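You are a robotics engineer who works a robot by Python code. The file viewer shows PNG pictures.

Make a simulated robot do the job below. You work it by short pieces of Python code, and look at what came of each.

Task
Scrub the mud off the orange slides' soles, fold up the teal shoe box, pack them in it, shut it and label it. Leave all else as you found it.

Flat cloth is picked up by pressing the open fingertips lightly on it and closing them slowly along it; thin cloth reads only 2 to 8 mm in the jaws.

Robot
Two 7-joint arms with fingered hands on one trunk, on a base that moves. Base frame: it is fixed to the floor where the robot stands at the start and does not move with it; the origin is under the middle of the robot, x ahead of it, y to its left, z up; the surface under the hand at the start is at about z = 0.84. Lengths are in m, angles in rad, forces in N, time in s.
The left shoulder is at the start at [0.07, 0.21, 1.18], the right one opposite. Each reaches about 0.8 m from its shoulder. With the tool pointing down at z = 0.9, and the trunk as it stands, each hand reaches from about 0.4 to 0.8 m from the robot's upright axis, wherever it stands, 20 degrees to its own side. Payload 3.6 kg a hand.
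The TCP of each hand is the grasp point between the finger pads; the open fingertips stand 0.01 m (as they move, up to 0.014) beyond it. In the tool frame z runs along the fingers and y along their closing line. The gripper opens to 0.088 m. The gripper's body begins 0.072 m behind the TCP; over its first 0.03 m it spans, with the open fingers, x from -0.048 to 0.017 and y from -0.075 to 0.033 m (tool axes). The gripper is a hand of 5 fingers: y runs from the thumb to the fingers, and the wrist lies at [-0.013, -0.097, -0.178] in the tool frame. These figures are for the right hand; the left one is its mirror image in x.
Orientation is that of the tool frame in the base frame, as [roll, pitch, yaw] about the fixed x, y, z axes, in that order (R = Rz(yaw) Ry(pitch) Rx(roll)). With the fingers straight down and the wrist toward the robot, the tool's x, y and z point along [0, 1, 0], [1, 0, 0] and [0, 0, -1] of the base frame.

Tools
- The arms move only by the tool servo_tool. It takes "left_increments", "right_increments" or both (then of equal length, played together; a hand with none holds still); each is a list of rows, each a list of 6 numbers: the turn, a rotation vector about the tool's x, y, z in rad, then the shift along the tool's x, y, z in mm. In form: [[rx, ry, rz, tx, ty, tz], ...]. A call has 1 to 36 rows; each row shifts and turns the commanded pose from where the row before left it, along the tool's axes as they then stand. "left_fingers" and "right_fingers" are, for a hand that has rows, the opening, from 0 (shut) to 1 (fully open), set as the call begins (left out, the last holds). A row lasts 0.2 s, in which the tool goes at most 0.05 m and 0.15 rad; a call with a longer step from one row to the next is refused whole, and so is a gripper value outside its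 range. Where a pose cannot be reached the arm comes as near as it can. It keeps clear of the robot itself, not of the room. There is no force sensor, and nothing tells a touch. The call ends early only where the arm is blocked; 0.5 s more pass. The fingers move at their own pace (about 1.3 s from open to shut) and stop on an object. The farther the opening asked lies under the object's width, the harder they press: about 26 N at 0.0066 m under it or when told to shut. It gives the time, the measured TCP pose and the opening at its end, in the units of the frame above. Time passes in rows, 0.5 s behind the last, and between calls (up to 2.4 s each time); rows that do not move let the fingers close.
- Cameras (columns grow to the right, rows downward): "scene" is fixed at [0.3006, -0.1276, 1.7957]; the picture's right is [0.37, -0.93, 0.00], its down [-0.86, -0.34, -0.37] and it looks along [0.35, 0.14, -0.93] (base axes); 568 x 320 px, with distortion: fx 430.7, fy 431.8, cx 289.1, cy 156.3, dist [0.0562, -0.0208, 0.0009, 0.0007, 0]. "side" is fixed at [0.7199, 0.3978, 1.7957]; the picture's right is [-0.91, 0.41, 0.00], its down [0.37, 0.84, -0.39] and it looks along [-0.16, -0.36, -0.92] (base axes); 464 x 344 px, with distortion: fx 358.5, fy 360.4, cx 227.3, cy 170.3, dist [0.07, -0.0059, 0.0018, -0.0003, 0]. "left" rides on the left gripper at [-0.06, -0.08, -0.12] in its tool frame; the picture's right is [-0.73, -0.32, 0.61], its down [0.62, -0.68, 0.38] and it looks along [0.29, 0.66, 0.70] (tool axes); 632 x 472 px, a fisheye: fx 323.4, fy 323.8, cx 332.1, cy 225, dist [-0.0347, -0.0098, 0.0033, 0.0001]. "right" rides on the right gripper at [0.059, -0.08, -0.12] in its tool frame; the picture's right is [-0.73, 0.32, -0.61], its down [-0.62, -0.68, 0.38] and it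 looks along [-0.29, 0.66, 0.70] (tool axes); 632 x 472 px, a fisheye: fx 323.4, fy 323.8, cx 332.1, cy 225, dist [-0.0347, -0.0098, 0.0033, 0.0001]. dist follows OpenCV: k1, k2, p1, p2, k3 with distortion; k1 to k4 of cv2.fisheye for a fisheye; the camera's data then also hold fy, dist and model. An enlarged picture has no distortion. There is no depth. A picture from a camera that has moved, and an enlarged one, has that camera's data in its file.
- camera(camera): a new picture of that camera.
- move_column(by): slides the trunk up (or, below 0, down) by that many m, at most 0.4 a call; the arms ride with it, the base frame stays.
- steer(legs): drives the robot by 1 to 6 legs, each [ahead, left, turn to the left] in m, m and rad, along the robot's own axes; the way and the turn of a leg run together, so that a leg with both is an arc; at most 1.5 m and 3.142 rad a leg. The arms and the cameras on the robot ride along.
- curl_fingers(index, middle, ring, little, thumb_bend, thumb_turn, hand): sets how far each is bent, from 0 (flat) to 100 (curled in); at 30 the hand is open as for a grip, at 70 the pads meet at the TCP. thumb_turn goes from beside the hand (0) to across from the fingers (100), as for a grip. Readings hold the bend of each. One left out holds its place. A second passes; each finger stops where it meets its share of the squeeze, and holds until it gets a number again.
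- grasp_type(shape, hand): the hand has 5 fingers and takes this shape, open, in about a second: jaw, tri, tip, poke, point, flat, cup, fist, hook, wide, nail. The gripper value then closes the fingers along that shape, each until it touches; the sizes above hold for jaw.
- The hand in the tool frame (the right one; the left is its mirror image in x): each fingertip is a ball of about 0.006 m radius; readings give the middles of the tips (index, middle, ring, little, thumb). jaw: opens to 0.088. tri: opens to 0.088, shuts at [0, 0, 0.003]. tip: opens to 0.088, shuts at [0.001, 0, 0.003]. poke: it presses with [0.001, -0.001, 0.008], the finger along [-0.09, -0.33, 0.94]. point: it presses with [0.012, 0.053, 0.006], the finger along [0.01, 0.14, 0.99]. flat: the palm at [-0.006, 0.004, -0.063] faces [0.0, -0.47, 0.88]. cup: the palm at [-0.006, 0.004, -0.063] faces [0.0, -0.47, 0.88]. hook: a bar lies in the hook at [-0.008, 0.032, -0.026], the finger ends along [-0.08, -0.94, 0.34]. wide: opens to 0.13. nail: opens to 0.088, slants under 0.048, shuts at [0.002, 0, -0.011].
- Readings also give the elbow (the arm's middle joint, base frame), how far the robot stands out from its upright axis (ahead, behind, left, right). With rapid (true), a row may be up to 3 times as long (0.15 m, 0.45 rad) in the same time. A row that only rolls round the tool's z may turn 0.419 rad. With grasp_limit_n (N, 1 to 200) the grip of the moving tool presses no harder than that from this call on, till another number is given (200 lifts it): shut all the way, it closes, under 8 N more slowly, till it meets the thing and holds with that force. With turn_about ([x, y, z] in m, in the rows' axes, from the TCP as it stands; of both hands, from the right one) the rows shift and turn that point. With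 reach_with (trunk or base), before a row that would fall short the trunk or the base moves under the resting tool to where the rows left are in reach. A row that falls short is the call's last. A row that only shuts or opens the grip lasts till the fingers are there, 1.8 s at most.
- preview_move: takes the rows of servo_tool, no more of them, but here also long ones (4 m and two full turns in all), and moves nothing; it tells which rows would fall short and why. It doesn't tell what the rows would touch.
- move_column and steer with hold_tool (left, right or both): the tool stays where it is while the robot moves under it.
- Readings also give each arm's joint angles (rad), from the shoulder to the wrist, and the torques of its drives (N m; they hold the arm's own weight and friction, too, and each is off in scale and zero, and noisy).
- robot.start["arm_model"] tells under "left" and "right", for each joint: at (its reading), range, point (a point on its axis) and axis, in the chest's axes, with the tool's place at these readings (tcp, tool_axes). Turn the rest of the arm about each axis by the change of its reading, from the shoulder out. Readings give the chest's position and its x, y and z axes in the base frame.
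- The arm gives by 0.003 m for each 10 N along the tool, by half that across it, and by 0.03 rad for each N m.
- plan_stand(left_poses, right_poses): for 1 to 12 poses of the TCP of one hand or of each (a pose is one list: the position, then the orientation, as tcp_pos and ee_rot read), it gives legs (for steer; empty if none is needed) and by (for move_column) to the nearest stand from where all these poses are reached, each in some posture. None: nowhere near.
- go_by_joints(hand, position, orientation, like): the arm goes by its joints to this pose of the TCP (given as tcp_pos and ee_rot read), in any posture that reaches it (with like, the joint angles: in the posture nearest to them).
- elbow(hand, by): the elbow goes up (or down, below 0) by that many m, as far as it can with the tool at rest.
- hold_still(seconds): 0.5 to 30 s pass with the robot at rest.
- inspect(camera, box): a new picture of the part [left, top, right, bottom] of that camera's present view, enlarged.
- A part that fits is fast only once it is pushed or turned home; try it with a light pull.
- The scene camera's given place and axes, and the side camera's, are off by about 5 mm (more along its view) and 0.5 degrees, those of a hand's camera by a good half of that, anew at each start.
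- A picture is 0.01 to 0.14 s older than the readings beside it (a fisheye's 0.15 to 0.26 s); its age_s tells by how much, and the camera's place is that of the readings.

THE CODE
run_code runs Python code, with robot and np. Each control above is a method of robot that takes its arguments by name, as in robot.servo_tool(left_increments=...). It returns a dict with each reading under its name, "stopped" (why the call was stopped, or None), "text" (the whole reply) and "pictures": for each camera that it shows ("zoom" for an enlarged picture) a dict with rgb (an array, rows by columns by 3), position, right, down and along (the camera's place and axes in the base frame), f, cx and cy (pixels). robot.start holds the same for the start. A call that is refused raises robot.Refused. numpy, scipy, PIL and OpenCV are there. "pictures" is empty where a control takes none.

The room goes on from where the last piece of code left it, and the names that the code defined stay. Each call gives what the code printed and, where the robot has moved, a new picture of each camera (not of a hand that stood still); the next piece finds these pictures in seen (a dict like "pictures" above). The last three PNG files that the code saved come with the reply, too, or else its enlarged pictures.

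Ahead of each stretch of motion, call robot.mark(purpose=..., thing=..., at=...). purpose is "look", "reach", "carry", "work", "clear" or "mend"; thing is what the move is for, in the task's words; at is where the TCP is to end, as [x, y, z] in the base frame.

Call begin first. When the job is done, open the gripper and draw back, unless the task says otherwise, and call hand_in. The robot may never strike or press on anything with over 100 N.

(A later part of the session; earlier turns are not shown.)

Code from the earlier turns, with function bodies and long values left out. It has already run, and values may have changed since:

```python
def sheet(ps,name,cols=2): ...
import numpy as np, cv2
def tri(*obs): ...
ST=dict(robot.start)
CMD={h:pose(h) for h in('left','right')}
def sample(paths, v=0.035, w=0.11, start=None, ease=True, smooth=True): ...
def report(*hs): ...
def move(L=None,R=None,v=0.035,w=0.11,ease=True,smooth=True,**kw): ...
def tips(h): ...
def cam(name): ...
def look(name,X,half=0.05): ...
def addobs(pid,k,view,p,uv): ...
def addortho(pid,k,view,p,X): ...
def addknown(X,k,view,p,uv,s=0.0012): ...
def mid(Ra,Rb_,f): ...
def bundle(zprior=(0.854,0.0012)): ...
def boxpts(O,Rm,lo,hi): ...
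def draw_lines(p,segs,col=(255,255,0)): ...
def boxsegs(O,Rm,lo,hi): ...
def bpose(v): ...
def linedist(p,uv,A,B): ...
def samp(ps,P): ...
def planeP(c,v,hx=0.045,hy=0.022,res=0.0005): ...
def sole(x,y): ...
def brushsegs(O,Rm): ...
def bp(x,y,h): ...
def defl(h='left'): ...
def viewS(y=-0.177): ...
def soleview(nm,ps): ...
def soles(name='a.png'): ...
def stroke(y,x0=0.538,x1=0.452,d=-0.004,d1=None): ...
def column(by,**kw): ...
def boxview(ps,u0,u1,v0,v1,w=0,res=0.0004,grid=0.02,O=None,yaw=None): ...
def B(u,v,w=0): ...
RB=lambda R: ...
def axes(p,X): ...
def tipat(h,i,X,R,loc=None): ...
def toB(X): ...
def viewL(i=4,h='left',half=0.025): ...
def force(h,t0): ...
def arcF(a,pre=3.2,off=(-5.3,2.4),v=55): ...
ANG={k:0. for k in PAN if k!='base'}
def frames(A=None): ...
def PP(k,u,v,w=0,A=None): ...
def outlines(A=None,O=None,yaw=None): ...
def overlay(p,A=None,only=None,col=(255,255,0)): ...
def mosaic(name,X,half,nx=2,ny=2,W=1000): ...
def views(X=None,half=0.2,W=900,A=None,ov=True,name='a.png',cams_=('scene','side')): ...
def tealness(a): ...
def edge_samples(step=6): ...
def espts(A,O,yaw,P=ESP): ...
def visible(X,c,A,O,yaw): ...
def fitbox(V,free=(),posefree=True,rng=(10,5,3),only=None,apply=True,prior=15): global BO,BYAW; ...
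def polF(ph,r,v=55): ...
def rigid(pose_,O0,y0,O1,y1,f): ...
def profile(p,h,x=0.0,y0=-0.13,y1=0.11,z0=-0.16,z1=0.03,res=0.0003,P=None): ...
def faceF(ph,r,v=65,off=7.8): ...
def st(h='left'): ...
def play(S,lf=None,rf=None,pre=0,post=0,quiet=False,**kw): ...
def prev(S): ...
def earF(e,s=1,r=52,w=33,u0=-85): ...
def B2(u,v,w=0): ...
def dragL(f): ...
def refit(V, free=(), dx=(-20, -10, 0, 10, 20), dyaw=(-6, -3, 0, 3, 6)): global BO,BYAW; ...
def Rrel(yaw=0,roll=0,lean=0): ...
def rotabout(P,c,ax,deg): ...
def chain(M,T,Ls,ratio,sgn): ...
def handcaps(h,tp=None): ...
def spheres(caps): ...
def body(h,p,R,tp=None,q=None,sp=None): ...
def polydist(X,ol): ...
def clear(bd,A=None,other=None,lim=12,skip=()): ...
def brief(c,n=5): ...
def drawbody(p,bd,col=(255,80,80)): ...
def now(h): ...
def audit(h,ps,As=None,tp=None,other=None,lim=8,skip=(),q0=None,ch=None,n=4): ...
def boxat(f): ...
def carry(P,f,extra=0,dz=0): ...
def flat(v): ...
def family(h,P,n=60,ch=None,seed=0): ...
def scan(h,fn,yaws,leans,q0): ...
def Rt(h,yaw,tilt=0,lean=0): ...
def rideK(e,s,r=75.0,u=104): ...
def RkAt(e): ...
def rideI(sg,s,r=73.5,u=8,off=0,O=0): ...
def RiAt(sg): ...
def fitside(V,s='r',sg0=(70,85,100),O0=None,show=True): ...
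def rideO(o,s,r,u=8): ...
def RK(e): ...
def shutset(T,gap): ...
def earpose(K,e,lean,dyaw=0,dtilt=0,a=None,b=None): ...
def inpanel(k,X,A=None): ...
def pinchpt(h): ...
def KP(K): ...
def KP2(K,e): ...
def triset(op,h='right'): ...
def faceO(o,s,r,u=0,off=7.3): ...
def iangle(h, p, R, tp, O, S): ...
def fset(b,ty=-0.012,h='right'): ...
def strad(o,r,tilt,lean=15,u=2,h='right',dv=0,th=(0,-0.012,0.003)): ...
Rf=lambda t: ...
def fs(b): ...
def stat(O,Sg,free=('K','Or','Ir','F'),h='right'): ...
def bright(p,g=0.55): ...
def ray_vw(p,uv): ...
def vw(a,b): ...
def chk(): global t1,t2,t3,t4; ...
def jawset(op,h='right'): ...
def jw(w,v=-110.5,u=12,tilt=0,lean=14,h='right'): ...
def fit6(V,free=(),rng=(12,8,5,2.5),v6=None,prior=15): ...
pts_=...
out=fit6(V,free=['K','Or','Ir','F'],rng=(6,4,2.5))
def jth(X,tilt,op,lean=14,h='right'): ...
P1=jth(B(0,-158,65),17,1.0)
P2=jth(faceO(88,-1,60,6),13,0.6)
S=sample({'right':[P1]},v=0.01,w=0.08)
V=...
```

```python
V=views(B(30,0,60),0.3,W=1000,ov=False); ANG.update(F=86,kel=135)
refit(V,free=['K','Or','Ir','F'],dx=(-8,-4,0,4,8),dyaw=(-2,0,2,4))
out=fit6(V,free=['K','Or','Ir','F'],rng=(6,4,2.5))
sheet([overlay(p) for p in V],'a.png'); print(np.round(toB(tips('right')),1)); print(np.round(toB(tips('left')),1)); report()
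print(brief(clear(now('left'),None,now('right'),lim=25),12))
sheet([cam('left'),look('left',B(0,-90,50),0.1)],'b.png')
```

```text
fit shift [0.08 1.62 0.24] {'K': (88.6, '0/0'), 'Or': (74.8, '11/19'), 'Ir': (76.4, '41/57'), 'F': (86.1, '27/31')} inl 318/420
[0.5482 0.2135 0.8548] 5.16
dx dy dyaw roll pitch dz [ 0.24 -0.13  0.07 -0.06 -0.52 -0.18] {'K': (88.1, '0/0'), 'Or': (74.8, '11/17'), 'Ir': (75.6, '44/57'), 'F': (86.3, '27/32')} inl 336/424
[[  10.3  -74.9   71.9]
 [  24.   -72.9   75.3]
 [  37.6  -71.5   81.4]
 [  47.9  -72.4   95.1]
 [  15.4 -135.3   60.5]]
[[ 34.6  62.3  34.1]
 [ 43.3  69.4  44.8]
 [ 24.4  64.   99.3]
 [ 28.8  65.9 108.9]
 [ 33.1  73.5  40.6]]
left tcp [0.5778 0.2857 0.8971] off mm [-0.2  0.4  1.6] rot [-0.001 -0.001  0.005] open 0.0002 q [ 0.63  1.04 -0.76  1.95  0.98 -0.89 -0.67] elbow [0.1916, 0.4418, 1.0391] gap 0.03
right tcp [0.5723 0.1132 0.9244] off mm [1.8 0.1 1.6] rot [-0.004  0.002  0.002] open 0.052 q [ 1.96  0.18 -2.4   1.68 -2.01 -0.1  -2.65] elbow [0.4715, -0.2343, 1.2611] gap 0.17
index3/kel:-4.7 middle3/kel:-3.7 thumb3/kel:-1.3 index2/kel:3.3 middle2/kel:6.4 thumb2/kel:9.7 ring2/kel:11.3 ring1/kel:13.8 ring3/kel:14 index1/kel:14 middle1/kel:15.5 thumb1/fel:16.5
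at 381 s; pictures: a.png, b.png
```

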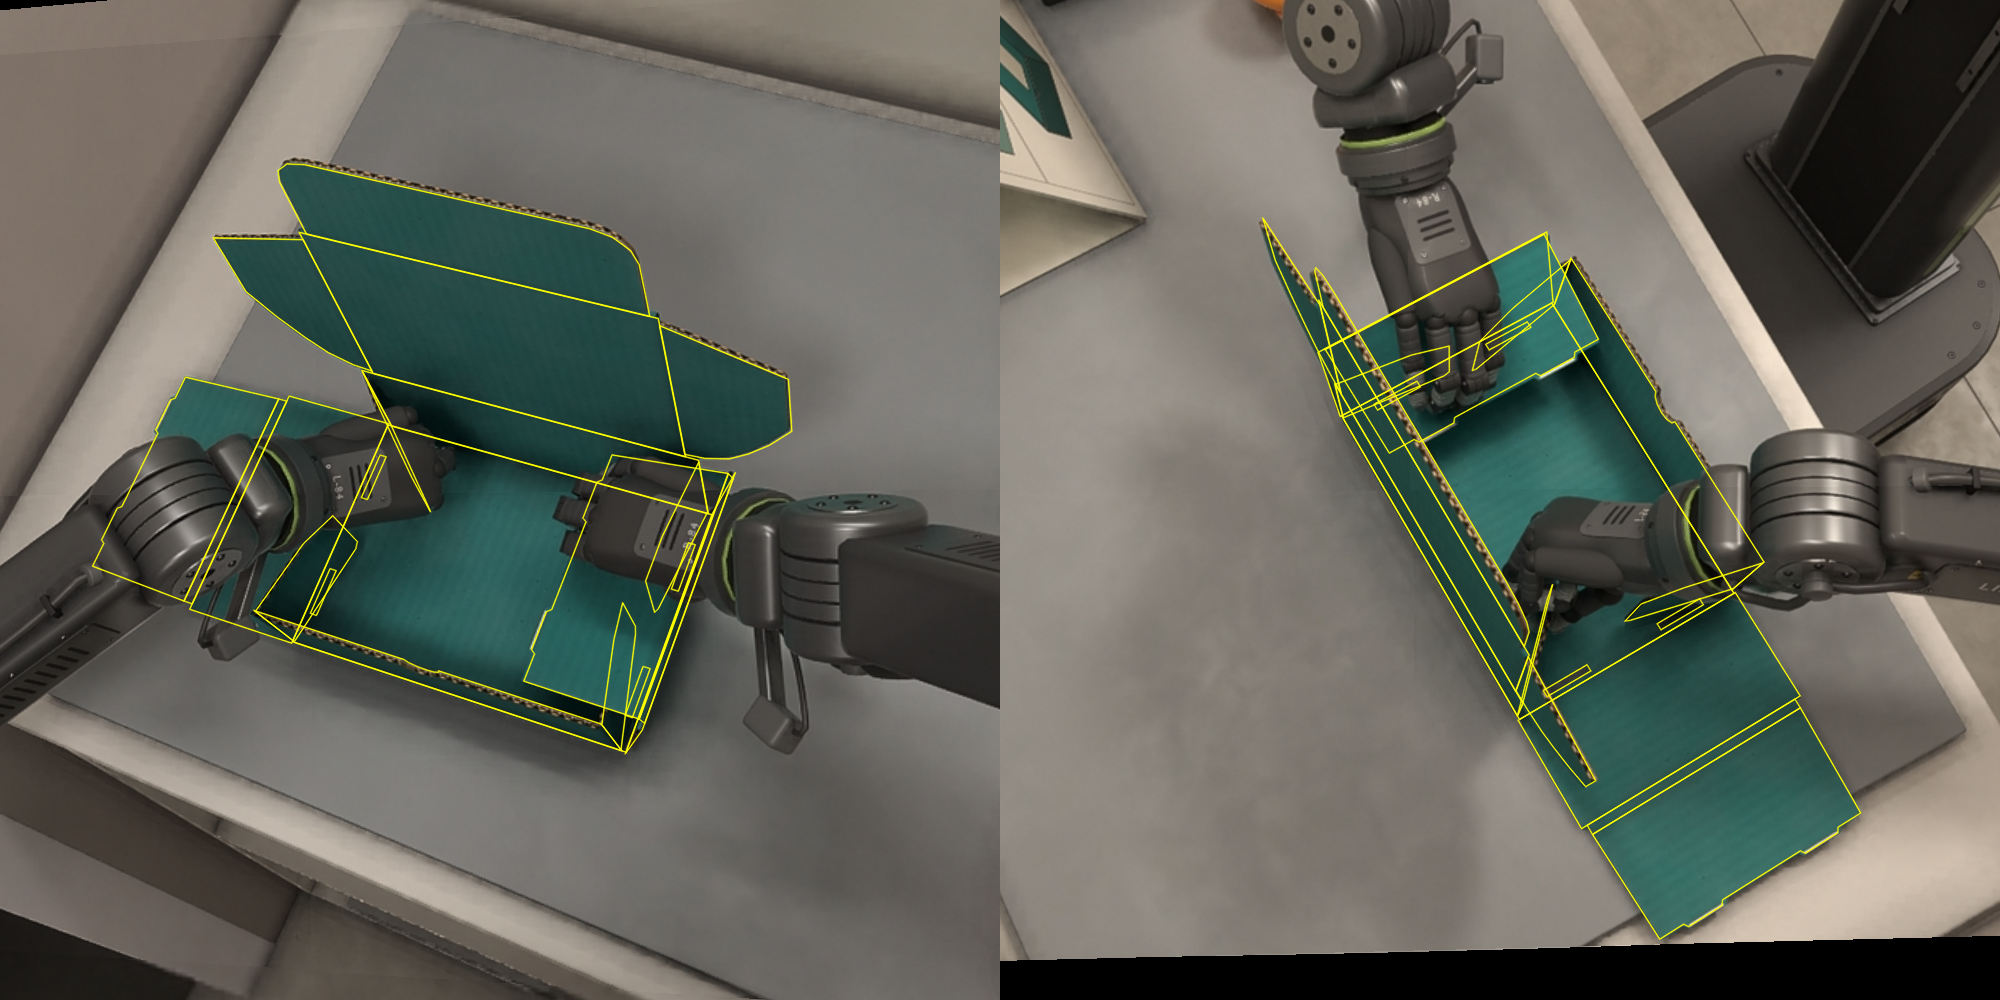

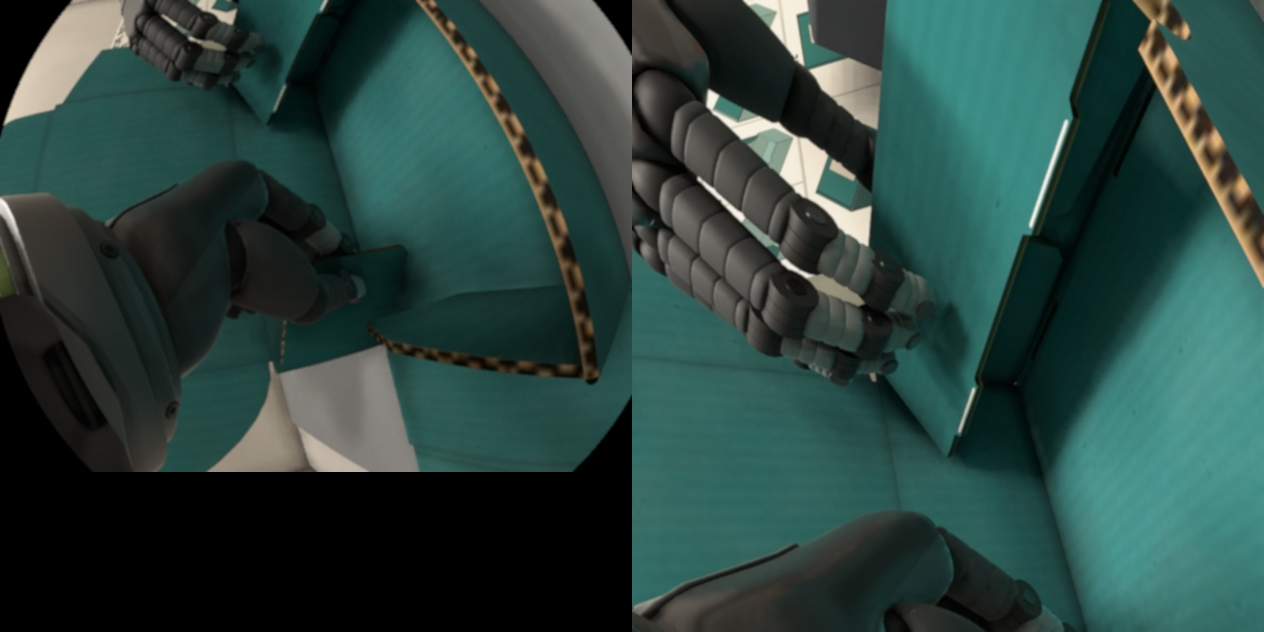

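```python
ANG['kel']=132
ps=[jw(53,-104,12,5,16),jw(40,-107,12,1,17)]
S=sample({'right':ps},v=0.007,w=0.06)
if prev(S):
    play(S)
    ps=[jw(27,-110,12,0,17)]; S=sample({'right':ps},v=0.006)
    V=stat(86,45,free=('K','Or','Ir','F'))
    sheet([look('left',B(0,-90,40),0.1),look('right',B(-60,-110,70),0.05)],'b.png')
```

```text
6 rows; every row is in reach
right tcp [0.5714 0.1107 0.896 ] off mm [2.1 2.1 1.7] rot [-0.004  0.004  0.004] open 0.0513 q [ 2.02  0.   -2.51  1.65 -1.98 -0.02 -2.59] elbow [0.4581, -0.1837, 1.2806] gap 0.16
[[0.0053, 0.0297, 0.003], [-0.0091, 0.0333, 0.0025], [-0.0233, 0.0323, 0.0008], [-0.0362, 0.0333, -0.0101], [0.0, -0.0326, 0.0026]] [48.0, 46.0, 46.0, 46.0, 47.0, 99.0]
[[   9.5  -74.8   37.2]
 [  23.1  -71.2   41.9]
 [  36.2  -72.2   47.6]
 [  45.5  -71.4   61.8]
 [  14.7 -137.1   38.3]]
I from tips 100.279169064536
fit shift [ 1.77 -4.37 -1.38] {'K': (88.2, '0/0'), 'Or': (87.2, '21/21'), 'Ir': (97.9, '40/51'), 'F': (87.8, '28/43')} inl 334/428
[0.55   0.2092 0.8548] 3.787008766546969
at 382 s; pictures: scene, right, side, a.png, b.png
```

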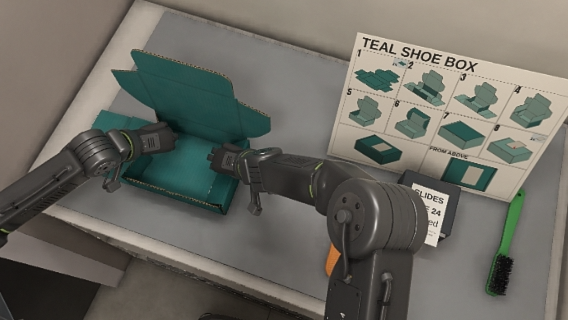

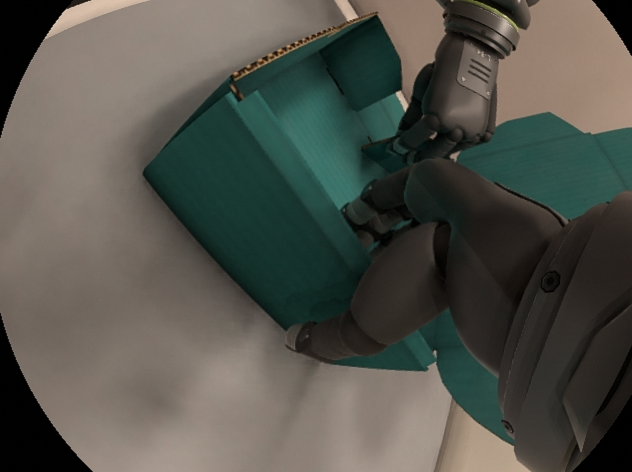

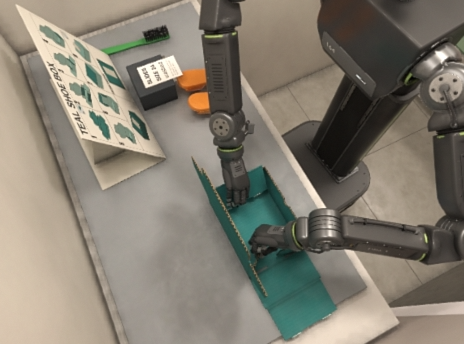

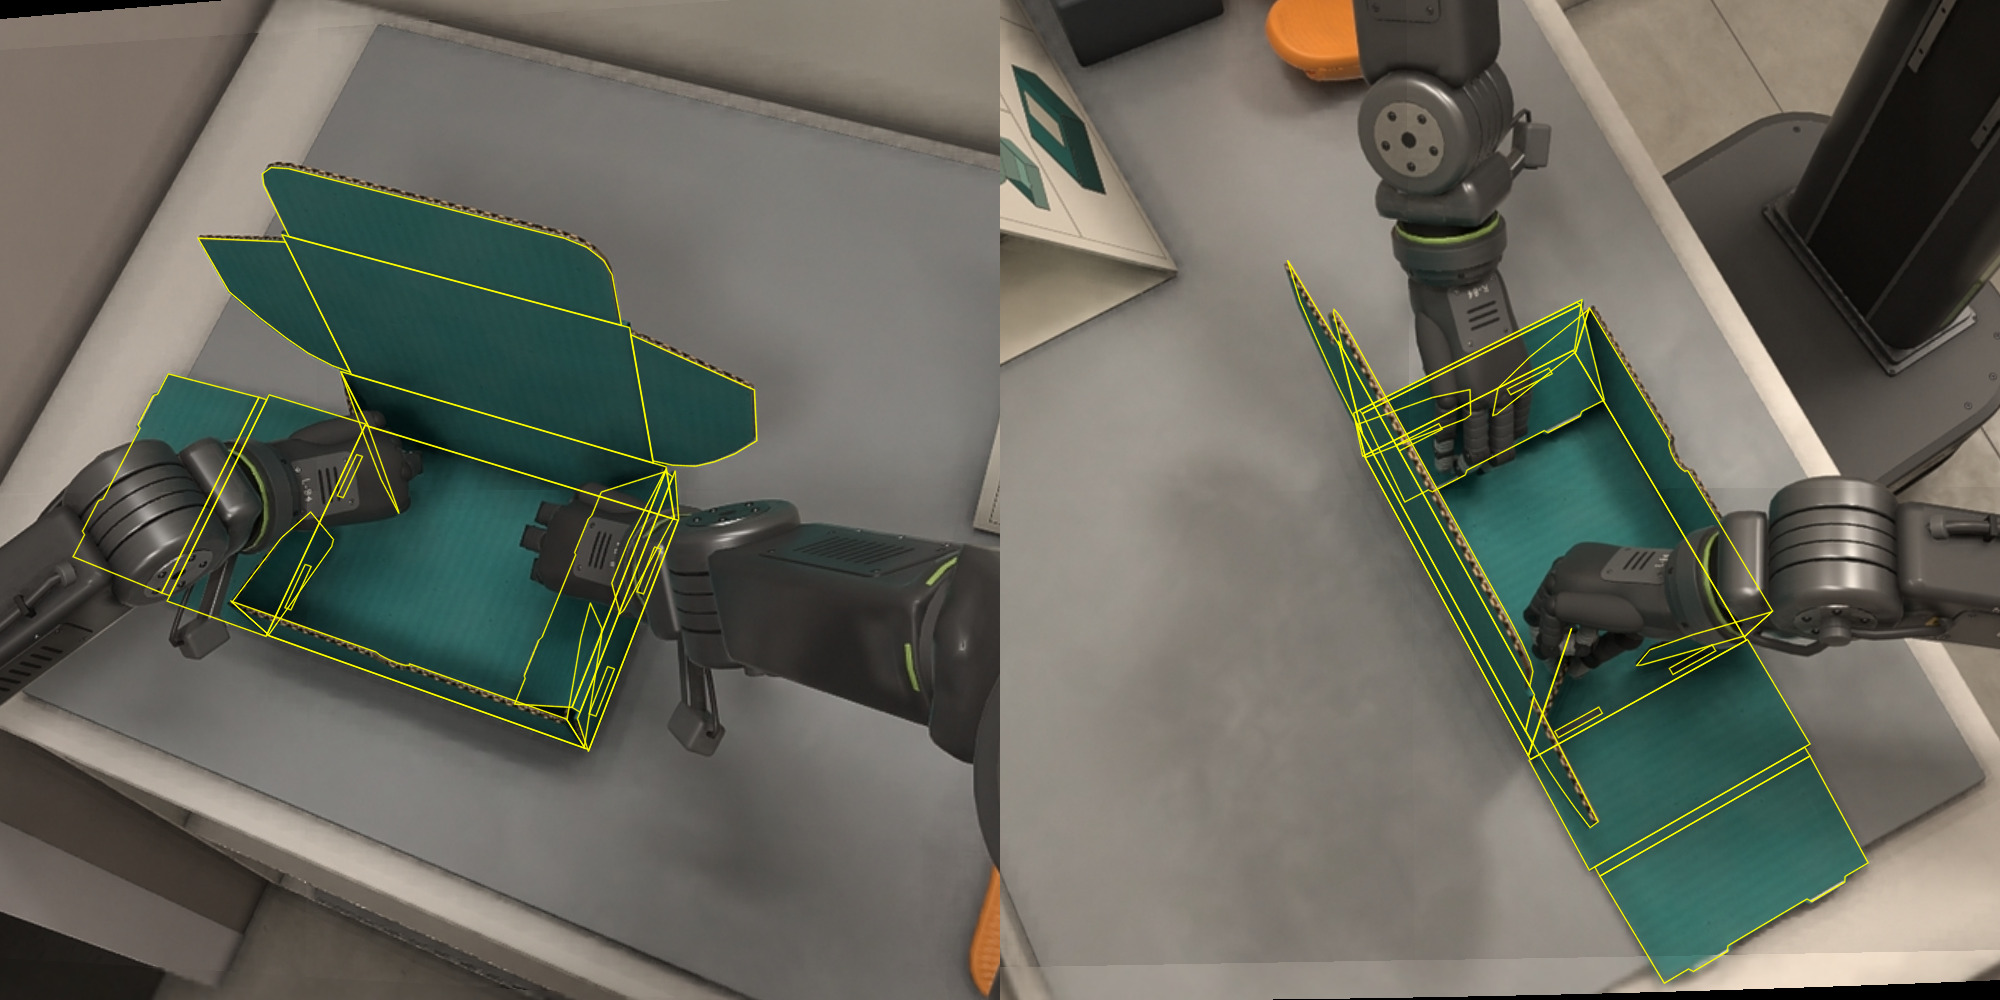

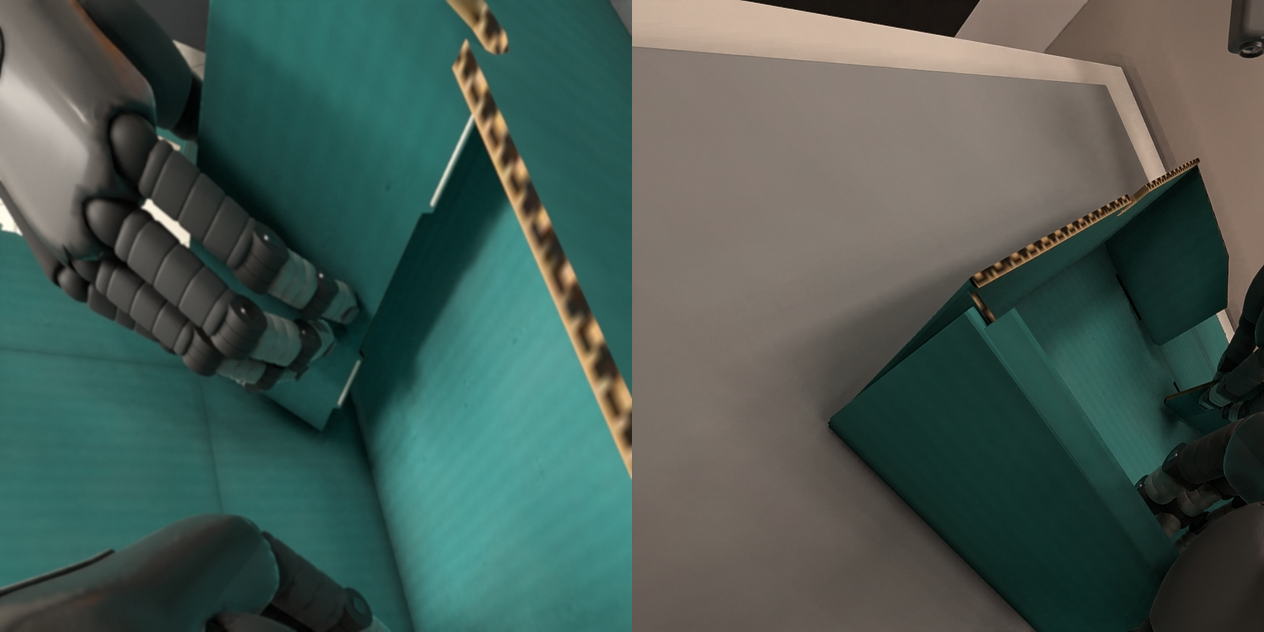

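```python
def jw2(w,v=-110.5,u=12,tilt=0,lean=17,dyaw=0,h='right'): return tipat(h,0,B(u,v,w),Rt(h,(90 if h=='right' else -90)+dyaw,tilt,lean),[0,0,0])
P=jw2(25,-111.5,12,0,17,-2)
robot.mark(purpose='work',thing='shoe box: right inner wall and its tabs',at=list(map(float,jw2(19)[0])))
S=sample({'right':[P]},v=0.005)
if prev(S):
    play(S,rf=0.32)
    play({'right':[P]},rf=0.0,grasp_limit_n=18)
    V=stat(90,60,free=('K','Or','F'))
    t1=look('left',B(42,-102,3),0.04); t2=look('left',B(0,-105,75),0.05); t3=look('side',B(-35,-102,5),0.06); t4=look('right',B(-15,-110,78),0.04)
    sheet([bright(t1),t2],'b.png'); sheet([bright(t3),t4],'c.png'); print(ST['right_joint torques'])
```

```text
5 rows; every row is in reach
right tcp [0.5703 0.1006 0.8805] off mm [1.5 1.4 1.2] rot [0.001 0.002 0.003] open 0.0254 q [ 1.93  0.09 -2.41  1.68 -2.12  0.14 -2.53] elbow [0.4711, -0.2058, 1.2552] gap 0.15
right tcp [0.5688 0.0992 0.8793] off mm [-0. -0. -0.] rot [0.    0.003 0.005] open 0.0177 q [ 1.92  0.09 -2.41  1.68 -2.12  0.14 -2.54] elbow [0.4711, -0.2058, 1.2552] gap 0.14
[[0.0047, 0.0116, 0.0021], [-0.0087, 0.012, 0.0011], [-0.0228, 0.0113, 0.0], [-0.0364, 0.0127, -0.0099], [0.0009, -0.0092, 0.0007]] [66.0, 66.0, 66.0, 66.0, 63.0, 100.0]
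[[   8.   -99.3   21.1]
 [  20.5  -99.2   26. ]
 [  33.6 -100.3   31.1]
 [  43.8  -99.3   44.5]
 [  10.6 -120.1   23.6]]
I from tips 118.95001816140979
fit shift [ 1.17 -1.2  -1.66] {'K': (87.7, '0/0'), 'Or': (89.8, '24/24'), 'F': (87.8, '28/48')} inl 312/419
[0.5512 0.208  0.8548] 2.127882673123877
[16.42, -0.14, 5.87, -3.09, 0.01, -1.26, -0.02]
at 385 s; pictures: scene, right, side, a.png, b.png, c.png
```

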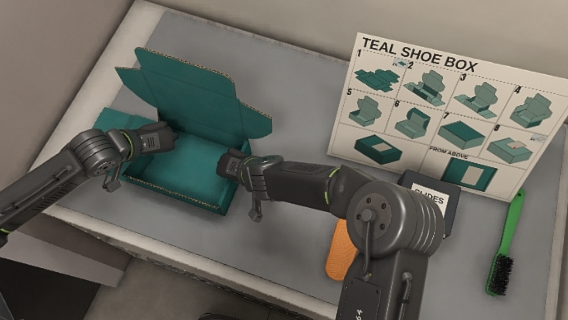

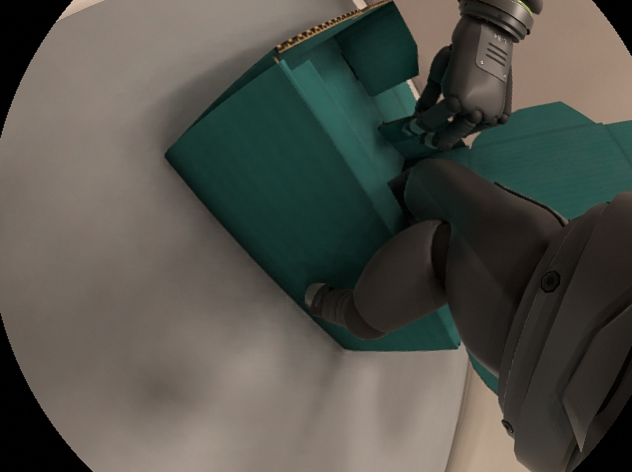

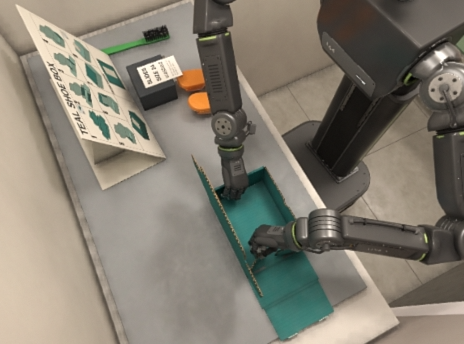

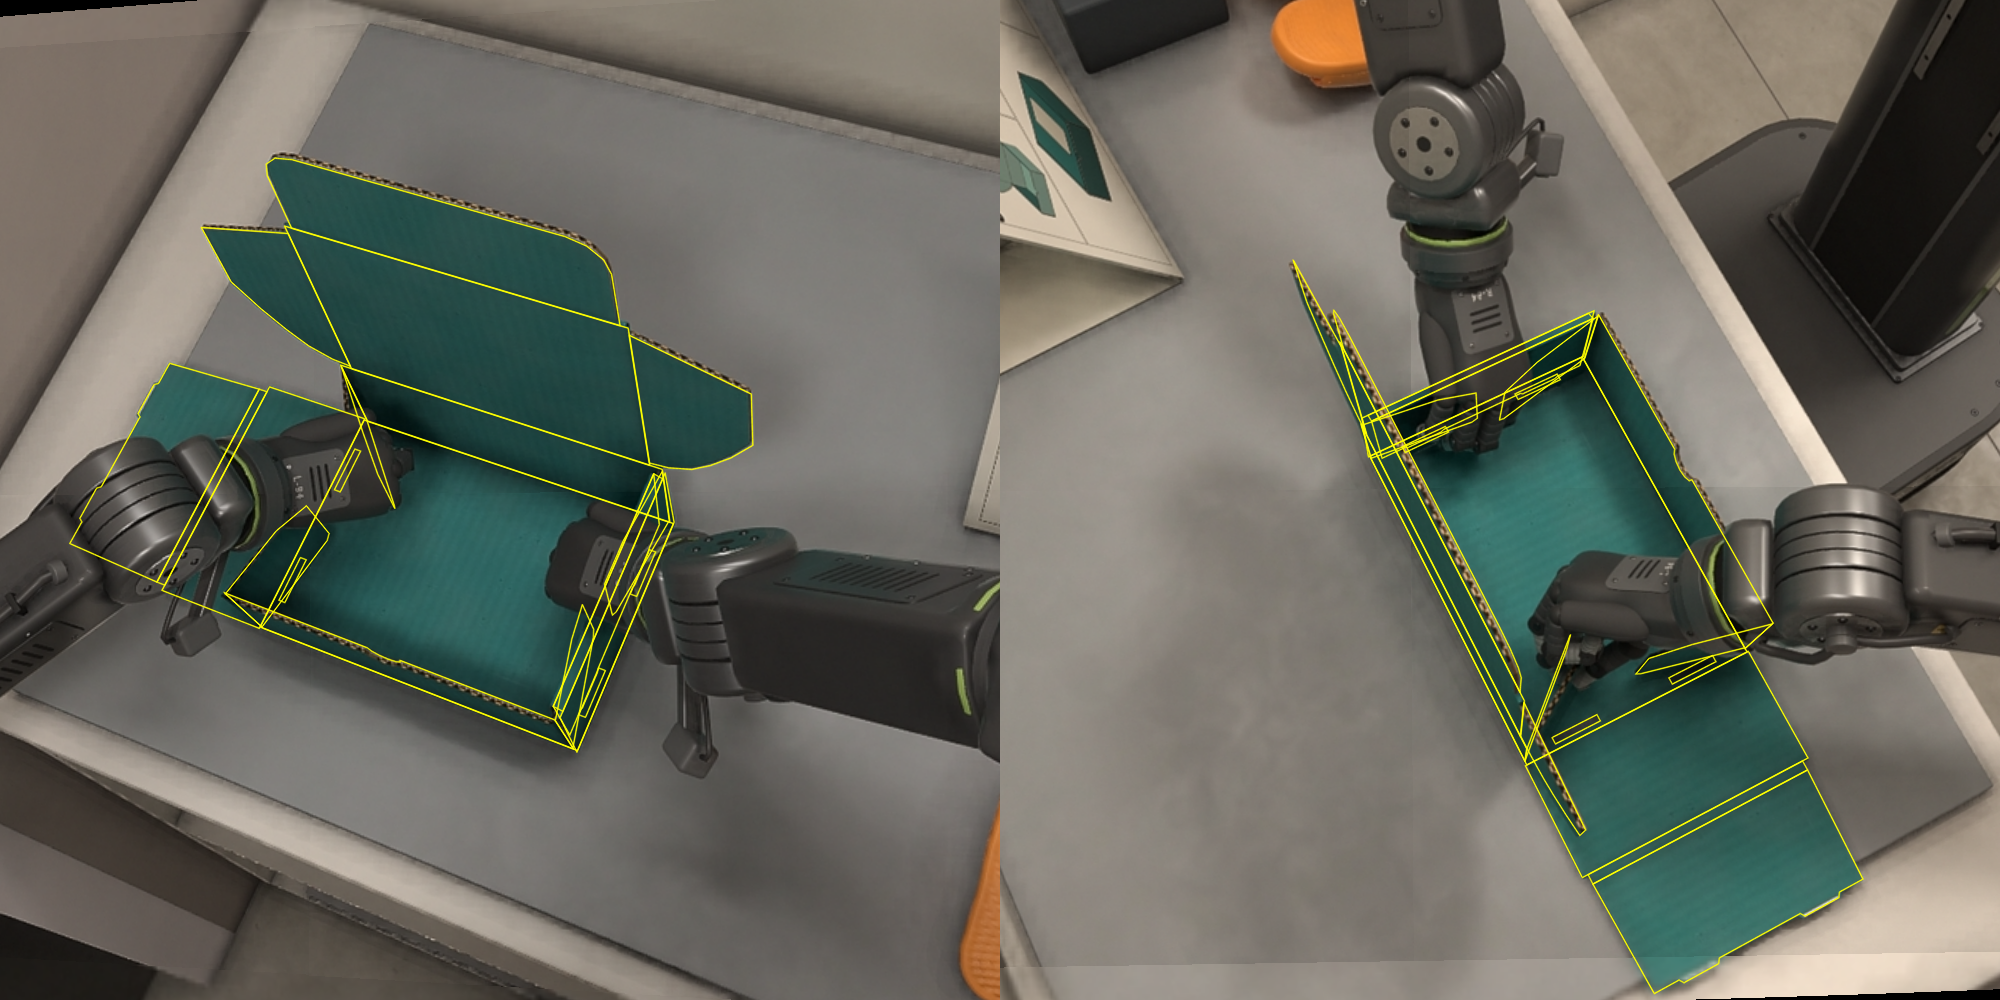

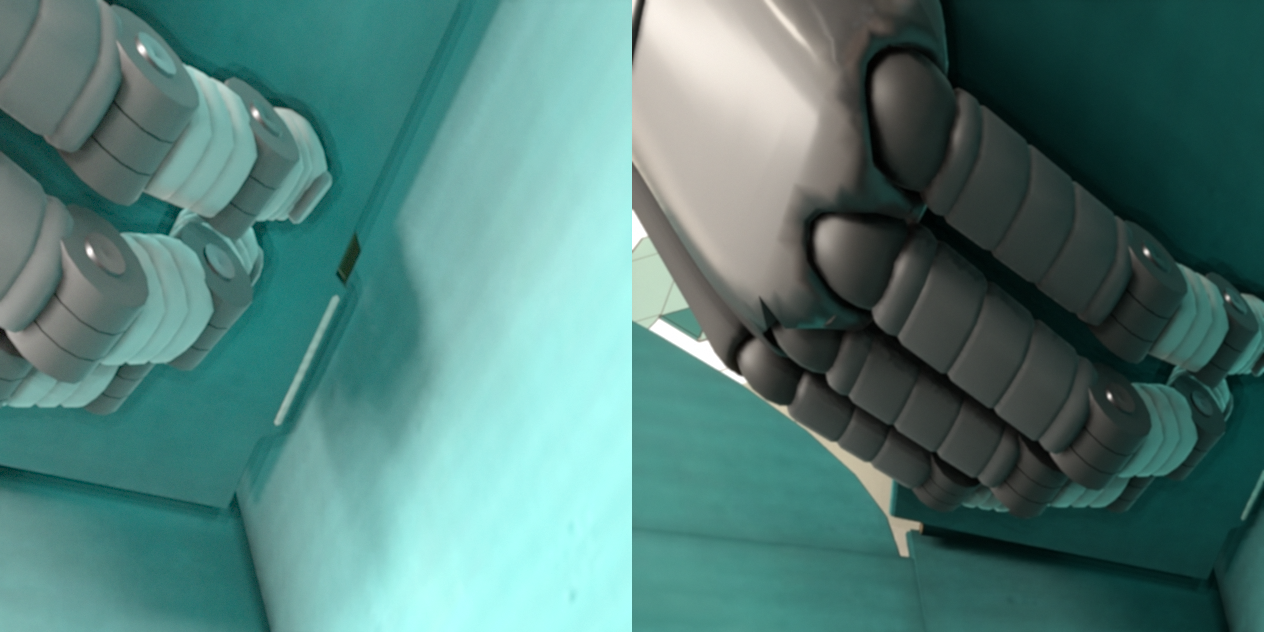

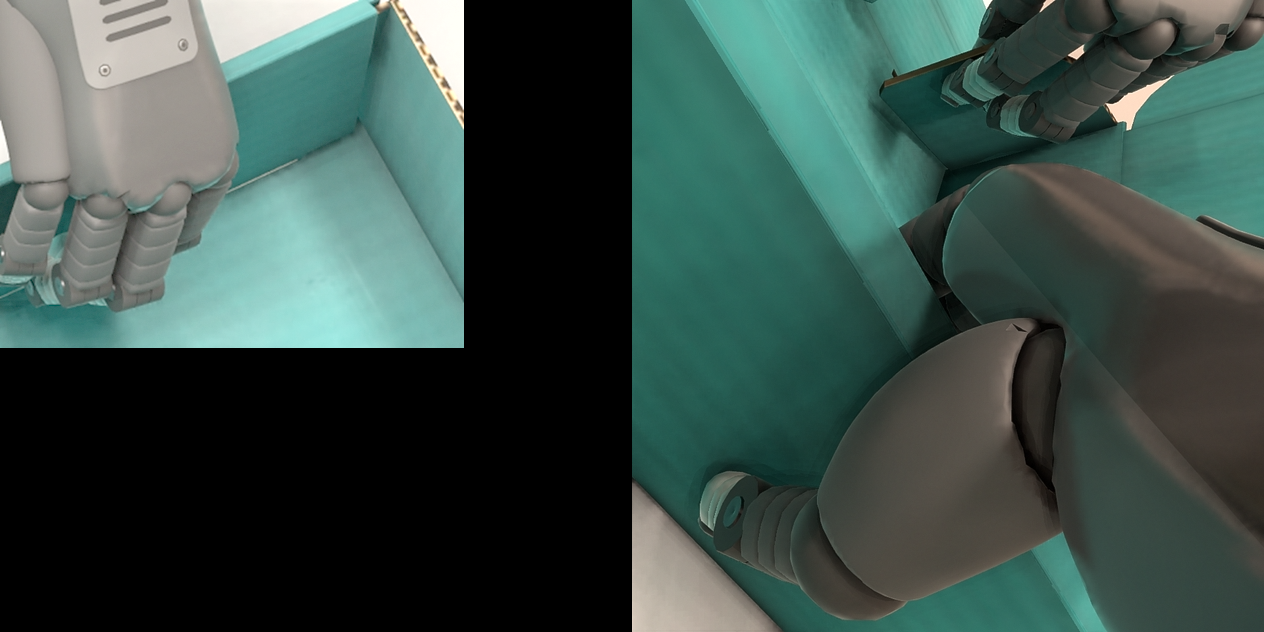

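```python
P=(CMD['right'][0]+[0,0,-0.014],CMD['right'][1])
move(R=[P],v=0.004,rf=0.0,grasp_limit_n=200)
def chk():
    global t1,t2,t3,t4
    print(ST['right_fingertips'],ST['right_bend'],ST['right_joint torques']); print(np.round(toB(tips('right')),1))
    t1=look('left',B(42,-102,3),0.035); t2=look('left',B(60,-105,75),0.03); t3=look('side',B(-35,-102,5),0.06); t4=look('right',B(-15,-110,78),0.04)
    sheet([bright(t1),t2],'a.png'); sheet([bright(t3),t4],'b.png')
chk()
```

```text
right tcp [0.5703 0.0986 0.8769] off mm [ 1.5 -0.6 11.6] rot [ 0.008 -0.004  0.002] open 0.01 q [ 1.9   0.11 -2.39  1.67 -2.14  0.16 -2.54] elbow [0.475, -0.2088, 1.2457] gap 0.14
[[0.0093, 0.0059, 0.0016], [-0.0089, 0.0079, 0.0003], [-0.023, 0.0081, -0.0013], [-0.0363, 0.008, -0.0114], [0.0003, -0.0082, 0.0011]] [70.0, 70.0, 69.0, 70.0, 64.0, 100.0] [1.43, -3.33, -0.14, 2.83, 0.52, -0.74, 0.13]
[[   6.7 -104.    17.9]
 [  23.7 -102.2   24.5]
 [  36.7 -102.1   30.2]
 [  46.4 -102.3   43.8]
 [  15.1 -118.2   20.9]]
at 387 s; pictures: scene, right, side, a.png, b.png
```

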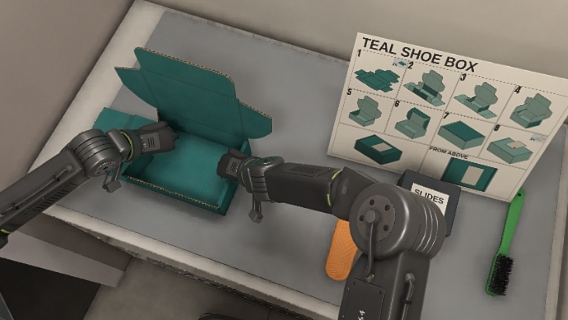

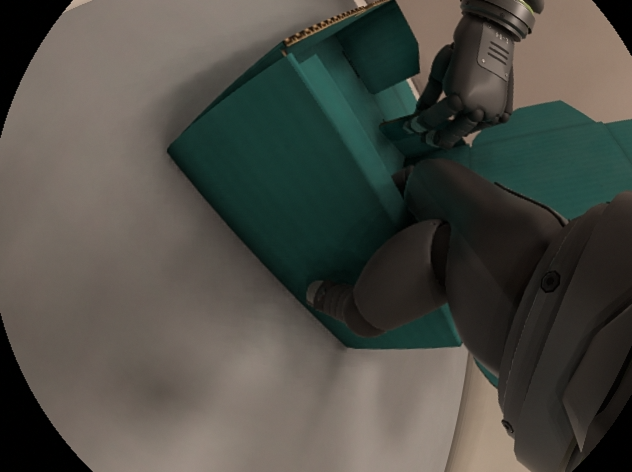

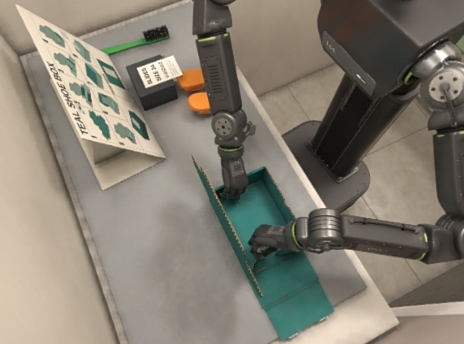

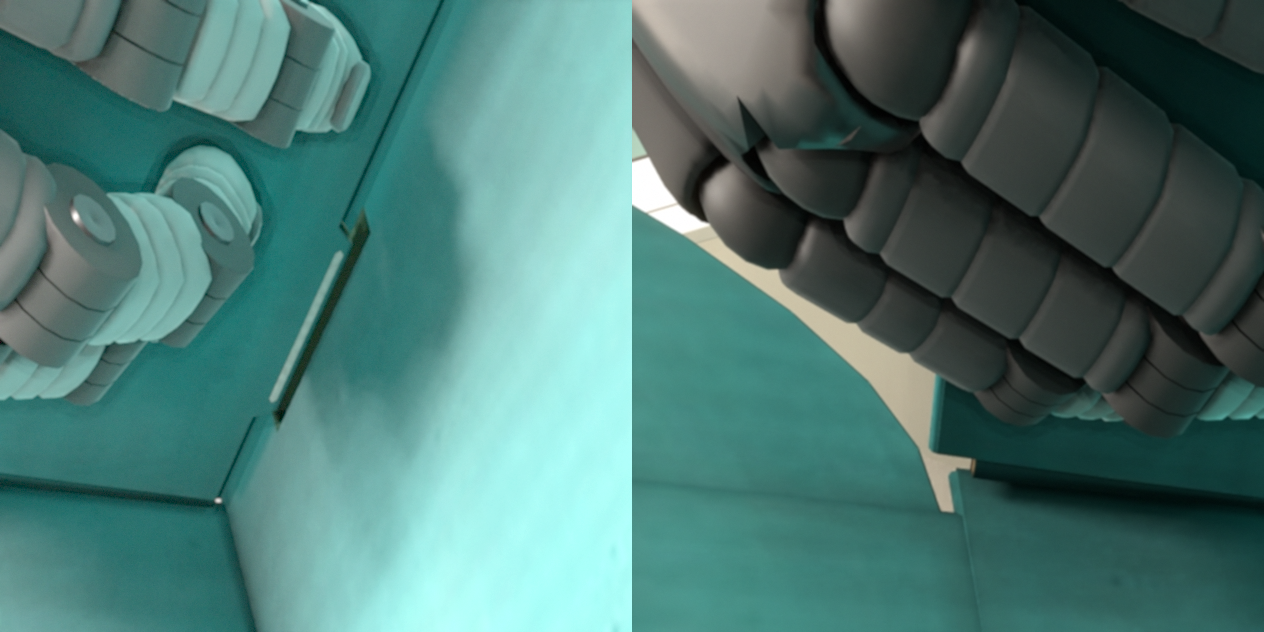

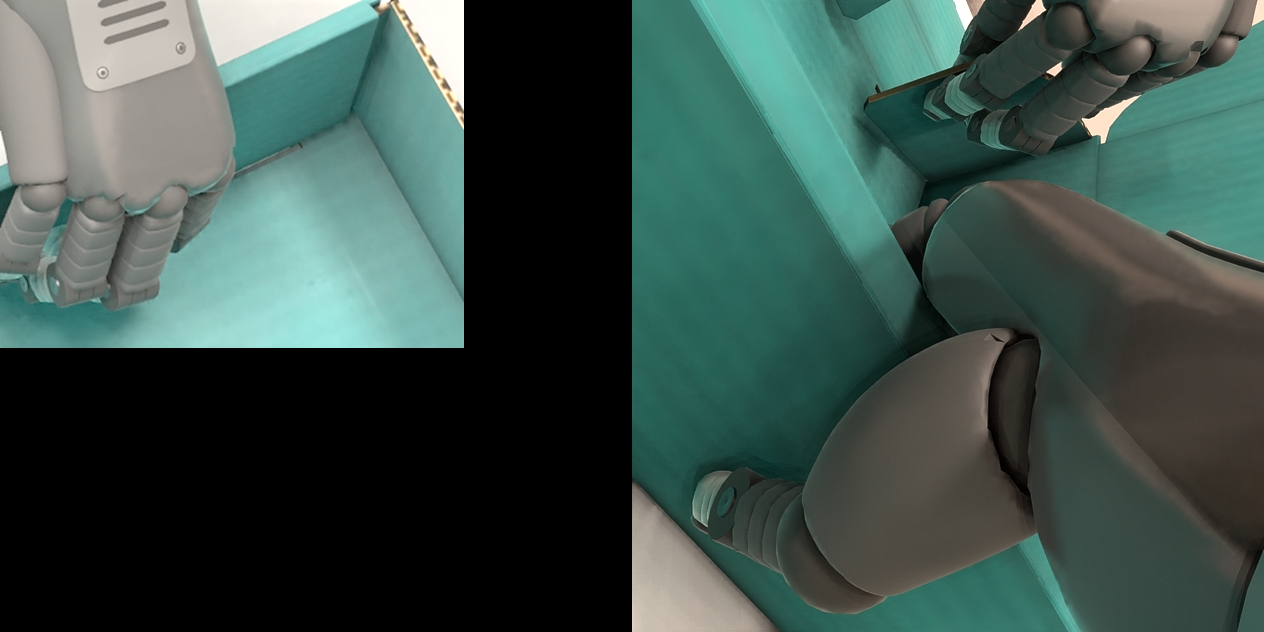

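```python
P=(CMD['right'][0]+[0,0,-0.006],CMD['right'][1])
move(R=[P],v=0.003,post=2)
chk()
```

```text
right tcp [0.5696 0.0993 0.8722] off mm [ 0.8  0.1 12.9] rot [ 0.01  -0.004  0.002] open 0.01 q [ 1.88  0.11 -2.38  1.66 -2.15  0.17 -2.54] elbow [0.4766, -0.2113, 1.2453] gap 0.14
[[0.0103, 0.006, 0.0019], [-0.0089, 0.0084, -0.0008], [-0.023, 0.0081, -0.0013], [-0.0363, 0.008, -0.0114], [-0.0011, -0.0086, 0.0011]] [70.0, 71.0, 70.0, 70.0, 64.0, 100.0] [-2.11, -3.16, -2.78, 3.69, 0.52, 0.17, 0.09]
[[   5.1 -103.2   12.6]
 [  22.7 -101.    20.9]
 [  36.  -101.4   25.5]
 [  45.7 -101.6   39.1]
 [  15.7 -117.9   16.6]]
at 388 s; pictures: scene, right, side, a.png, b.png
```

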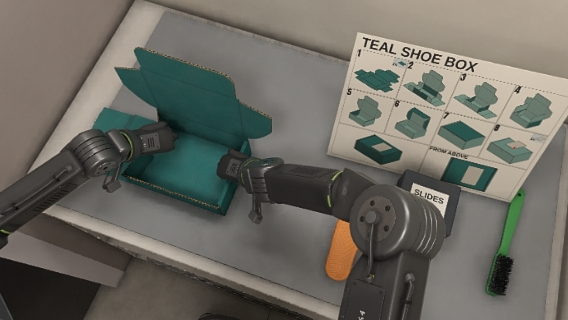

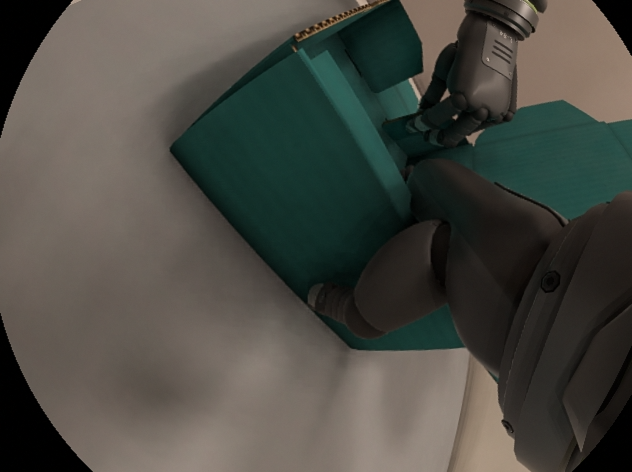

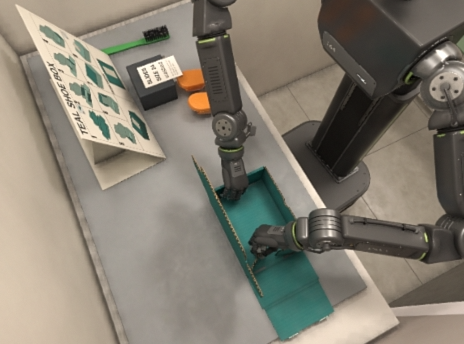

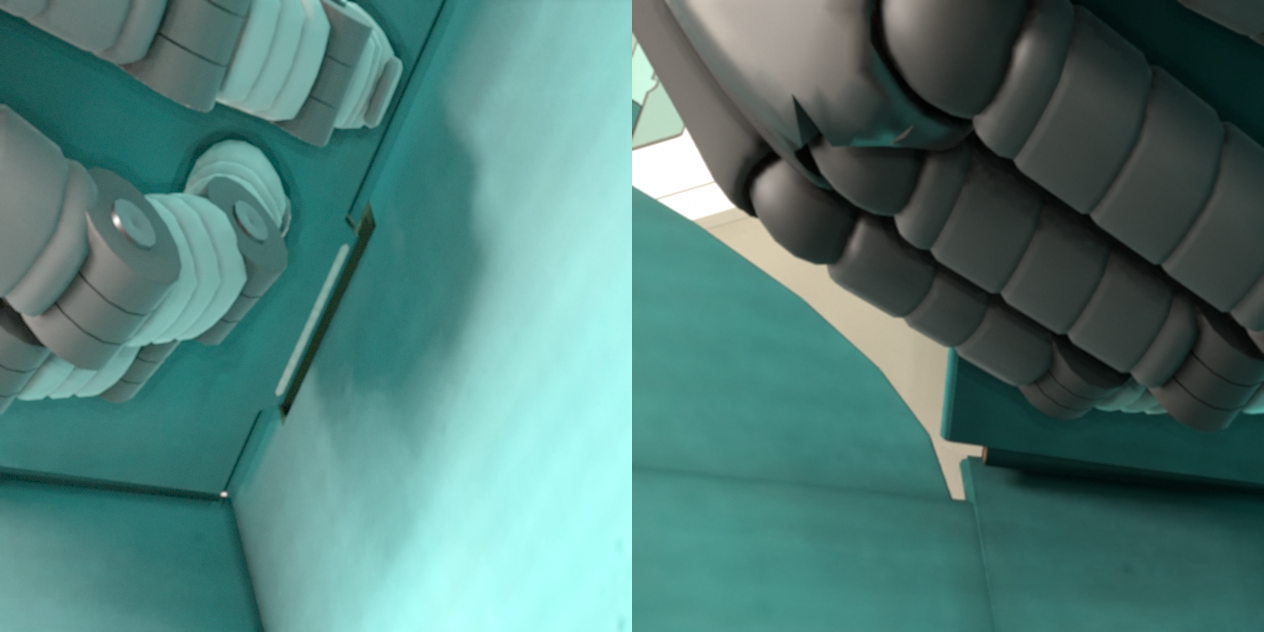

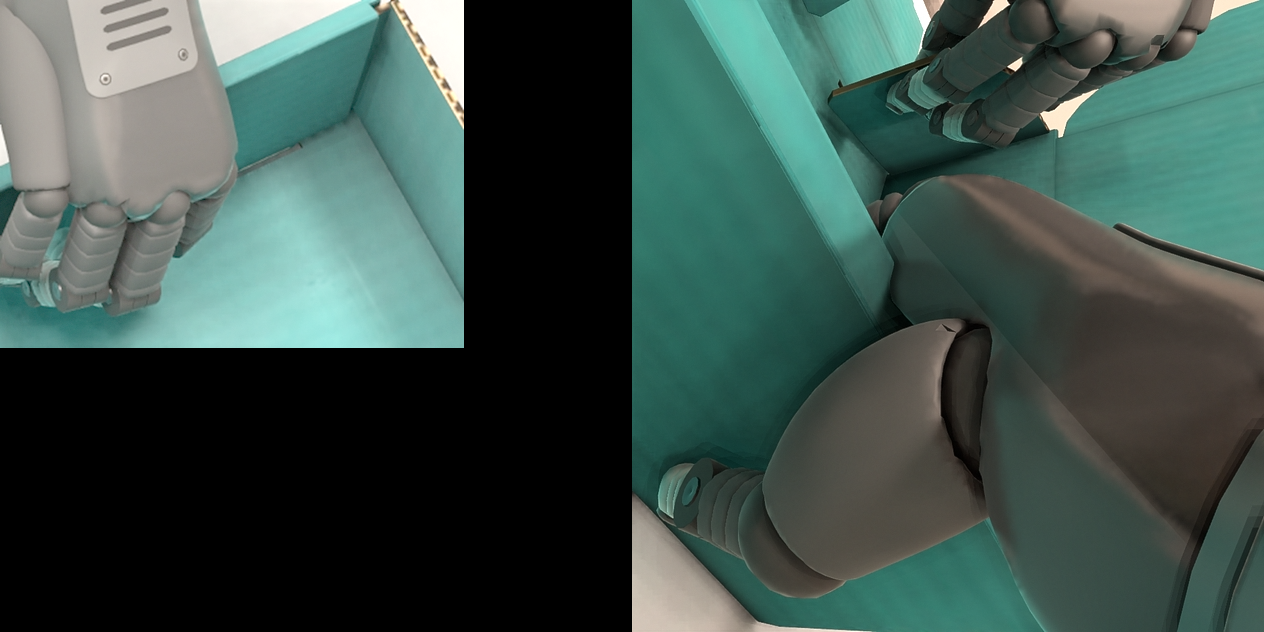

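```python
P=(CMD['right'][0]+[0,0,-0.006],CMD['right'][1])
move(R=[P],v=0.003,post=2)
chk()
```

```text
right tcp [0.5691 0.0994 0.8701] off mm [ 0.3  0.2 16.8] rot [ 0.01  -0.004  0.002] open 0.0099 q [ 1.86  0.12 -2.38  1.66 -2.17  0.18 -2.54] elbow [0.4756, -0.2115, 1.2365] gap 0.13
[[0.0104, 0.0061, 0.0014], [-0.009, 0.0072, 0.0002], [-0.023, 0.0081, -0.0013], [-0.0363, 0.008, -0.0114], [-0.0027, -0.009, 0.0009]] [71.0, 71.0, 70.0, 70.0, 64.0, 100.0] [-2.35, -3.05, -3.64, 2.94, 0.53, 0.72, 0.01]
[[   4.4 -103.    10.9]
 [  22.6 -102.    17.9]
 [  35.5 -101.2   23.4]
 [  45.2 -101.5   37. ]
 [  16.7 -118.2   15.1]]
at 389 s; pictures: scene, right, side, a.png, b.png
```

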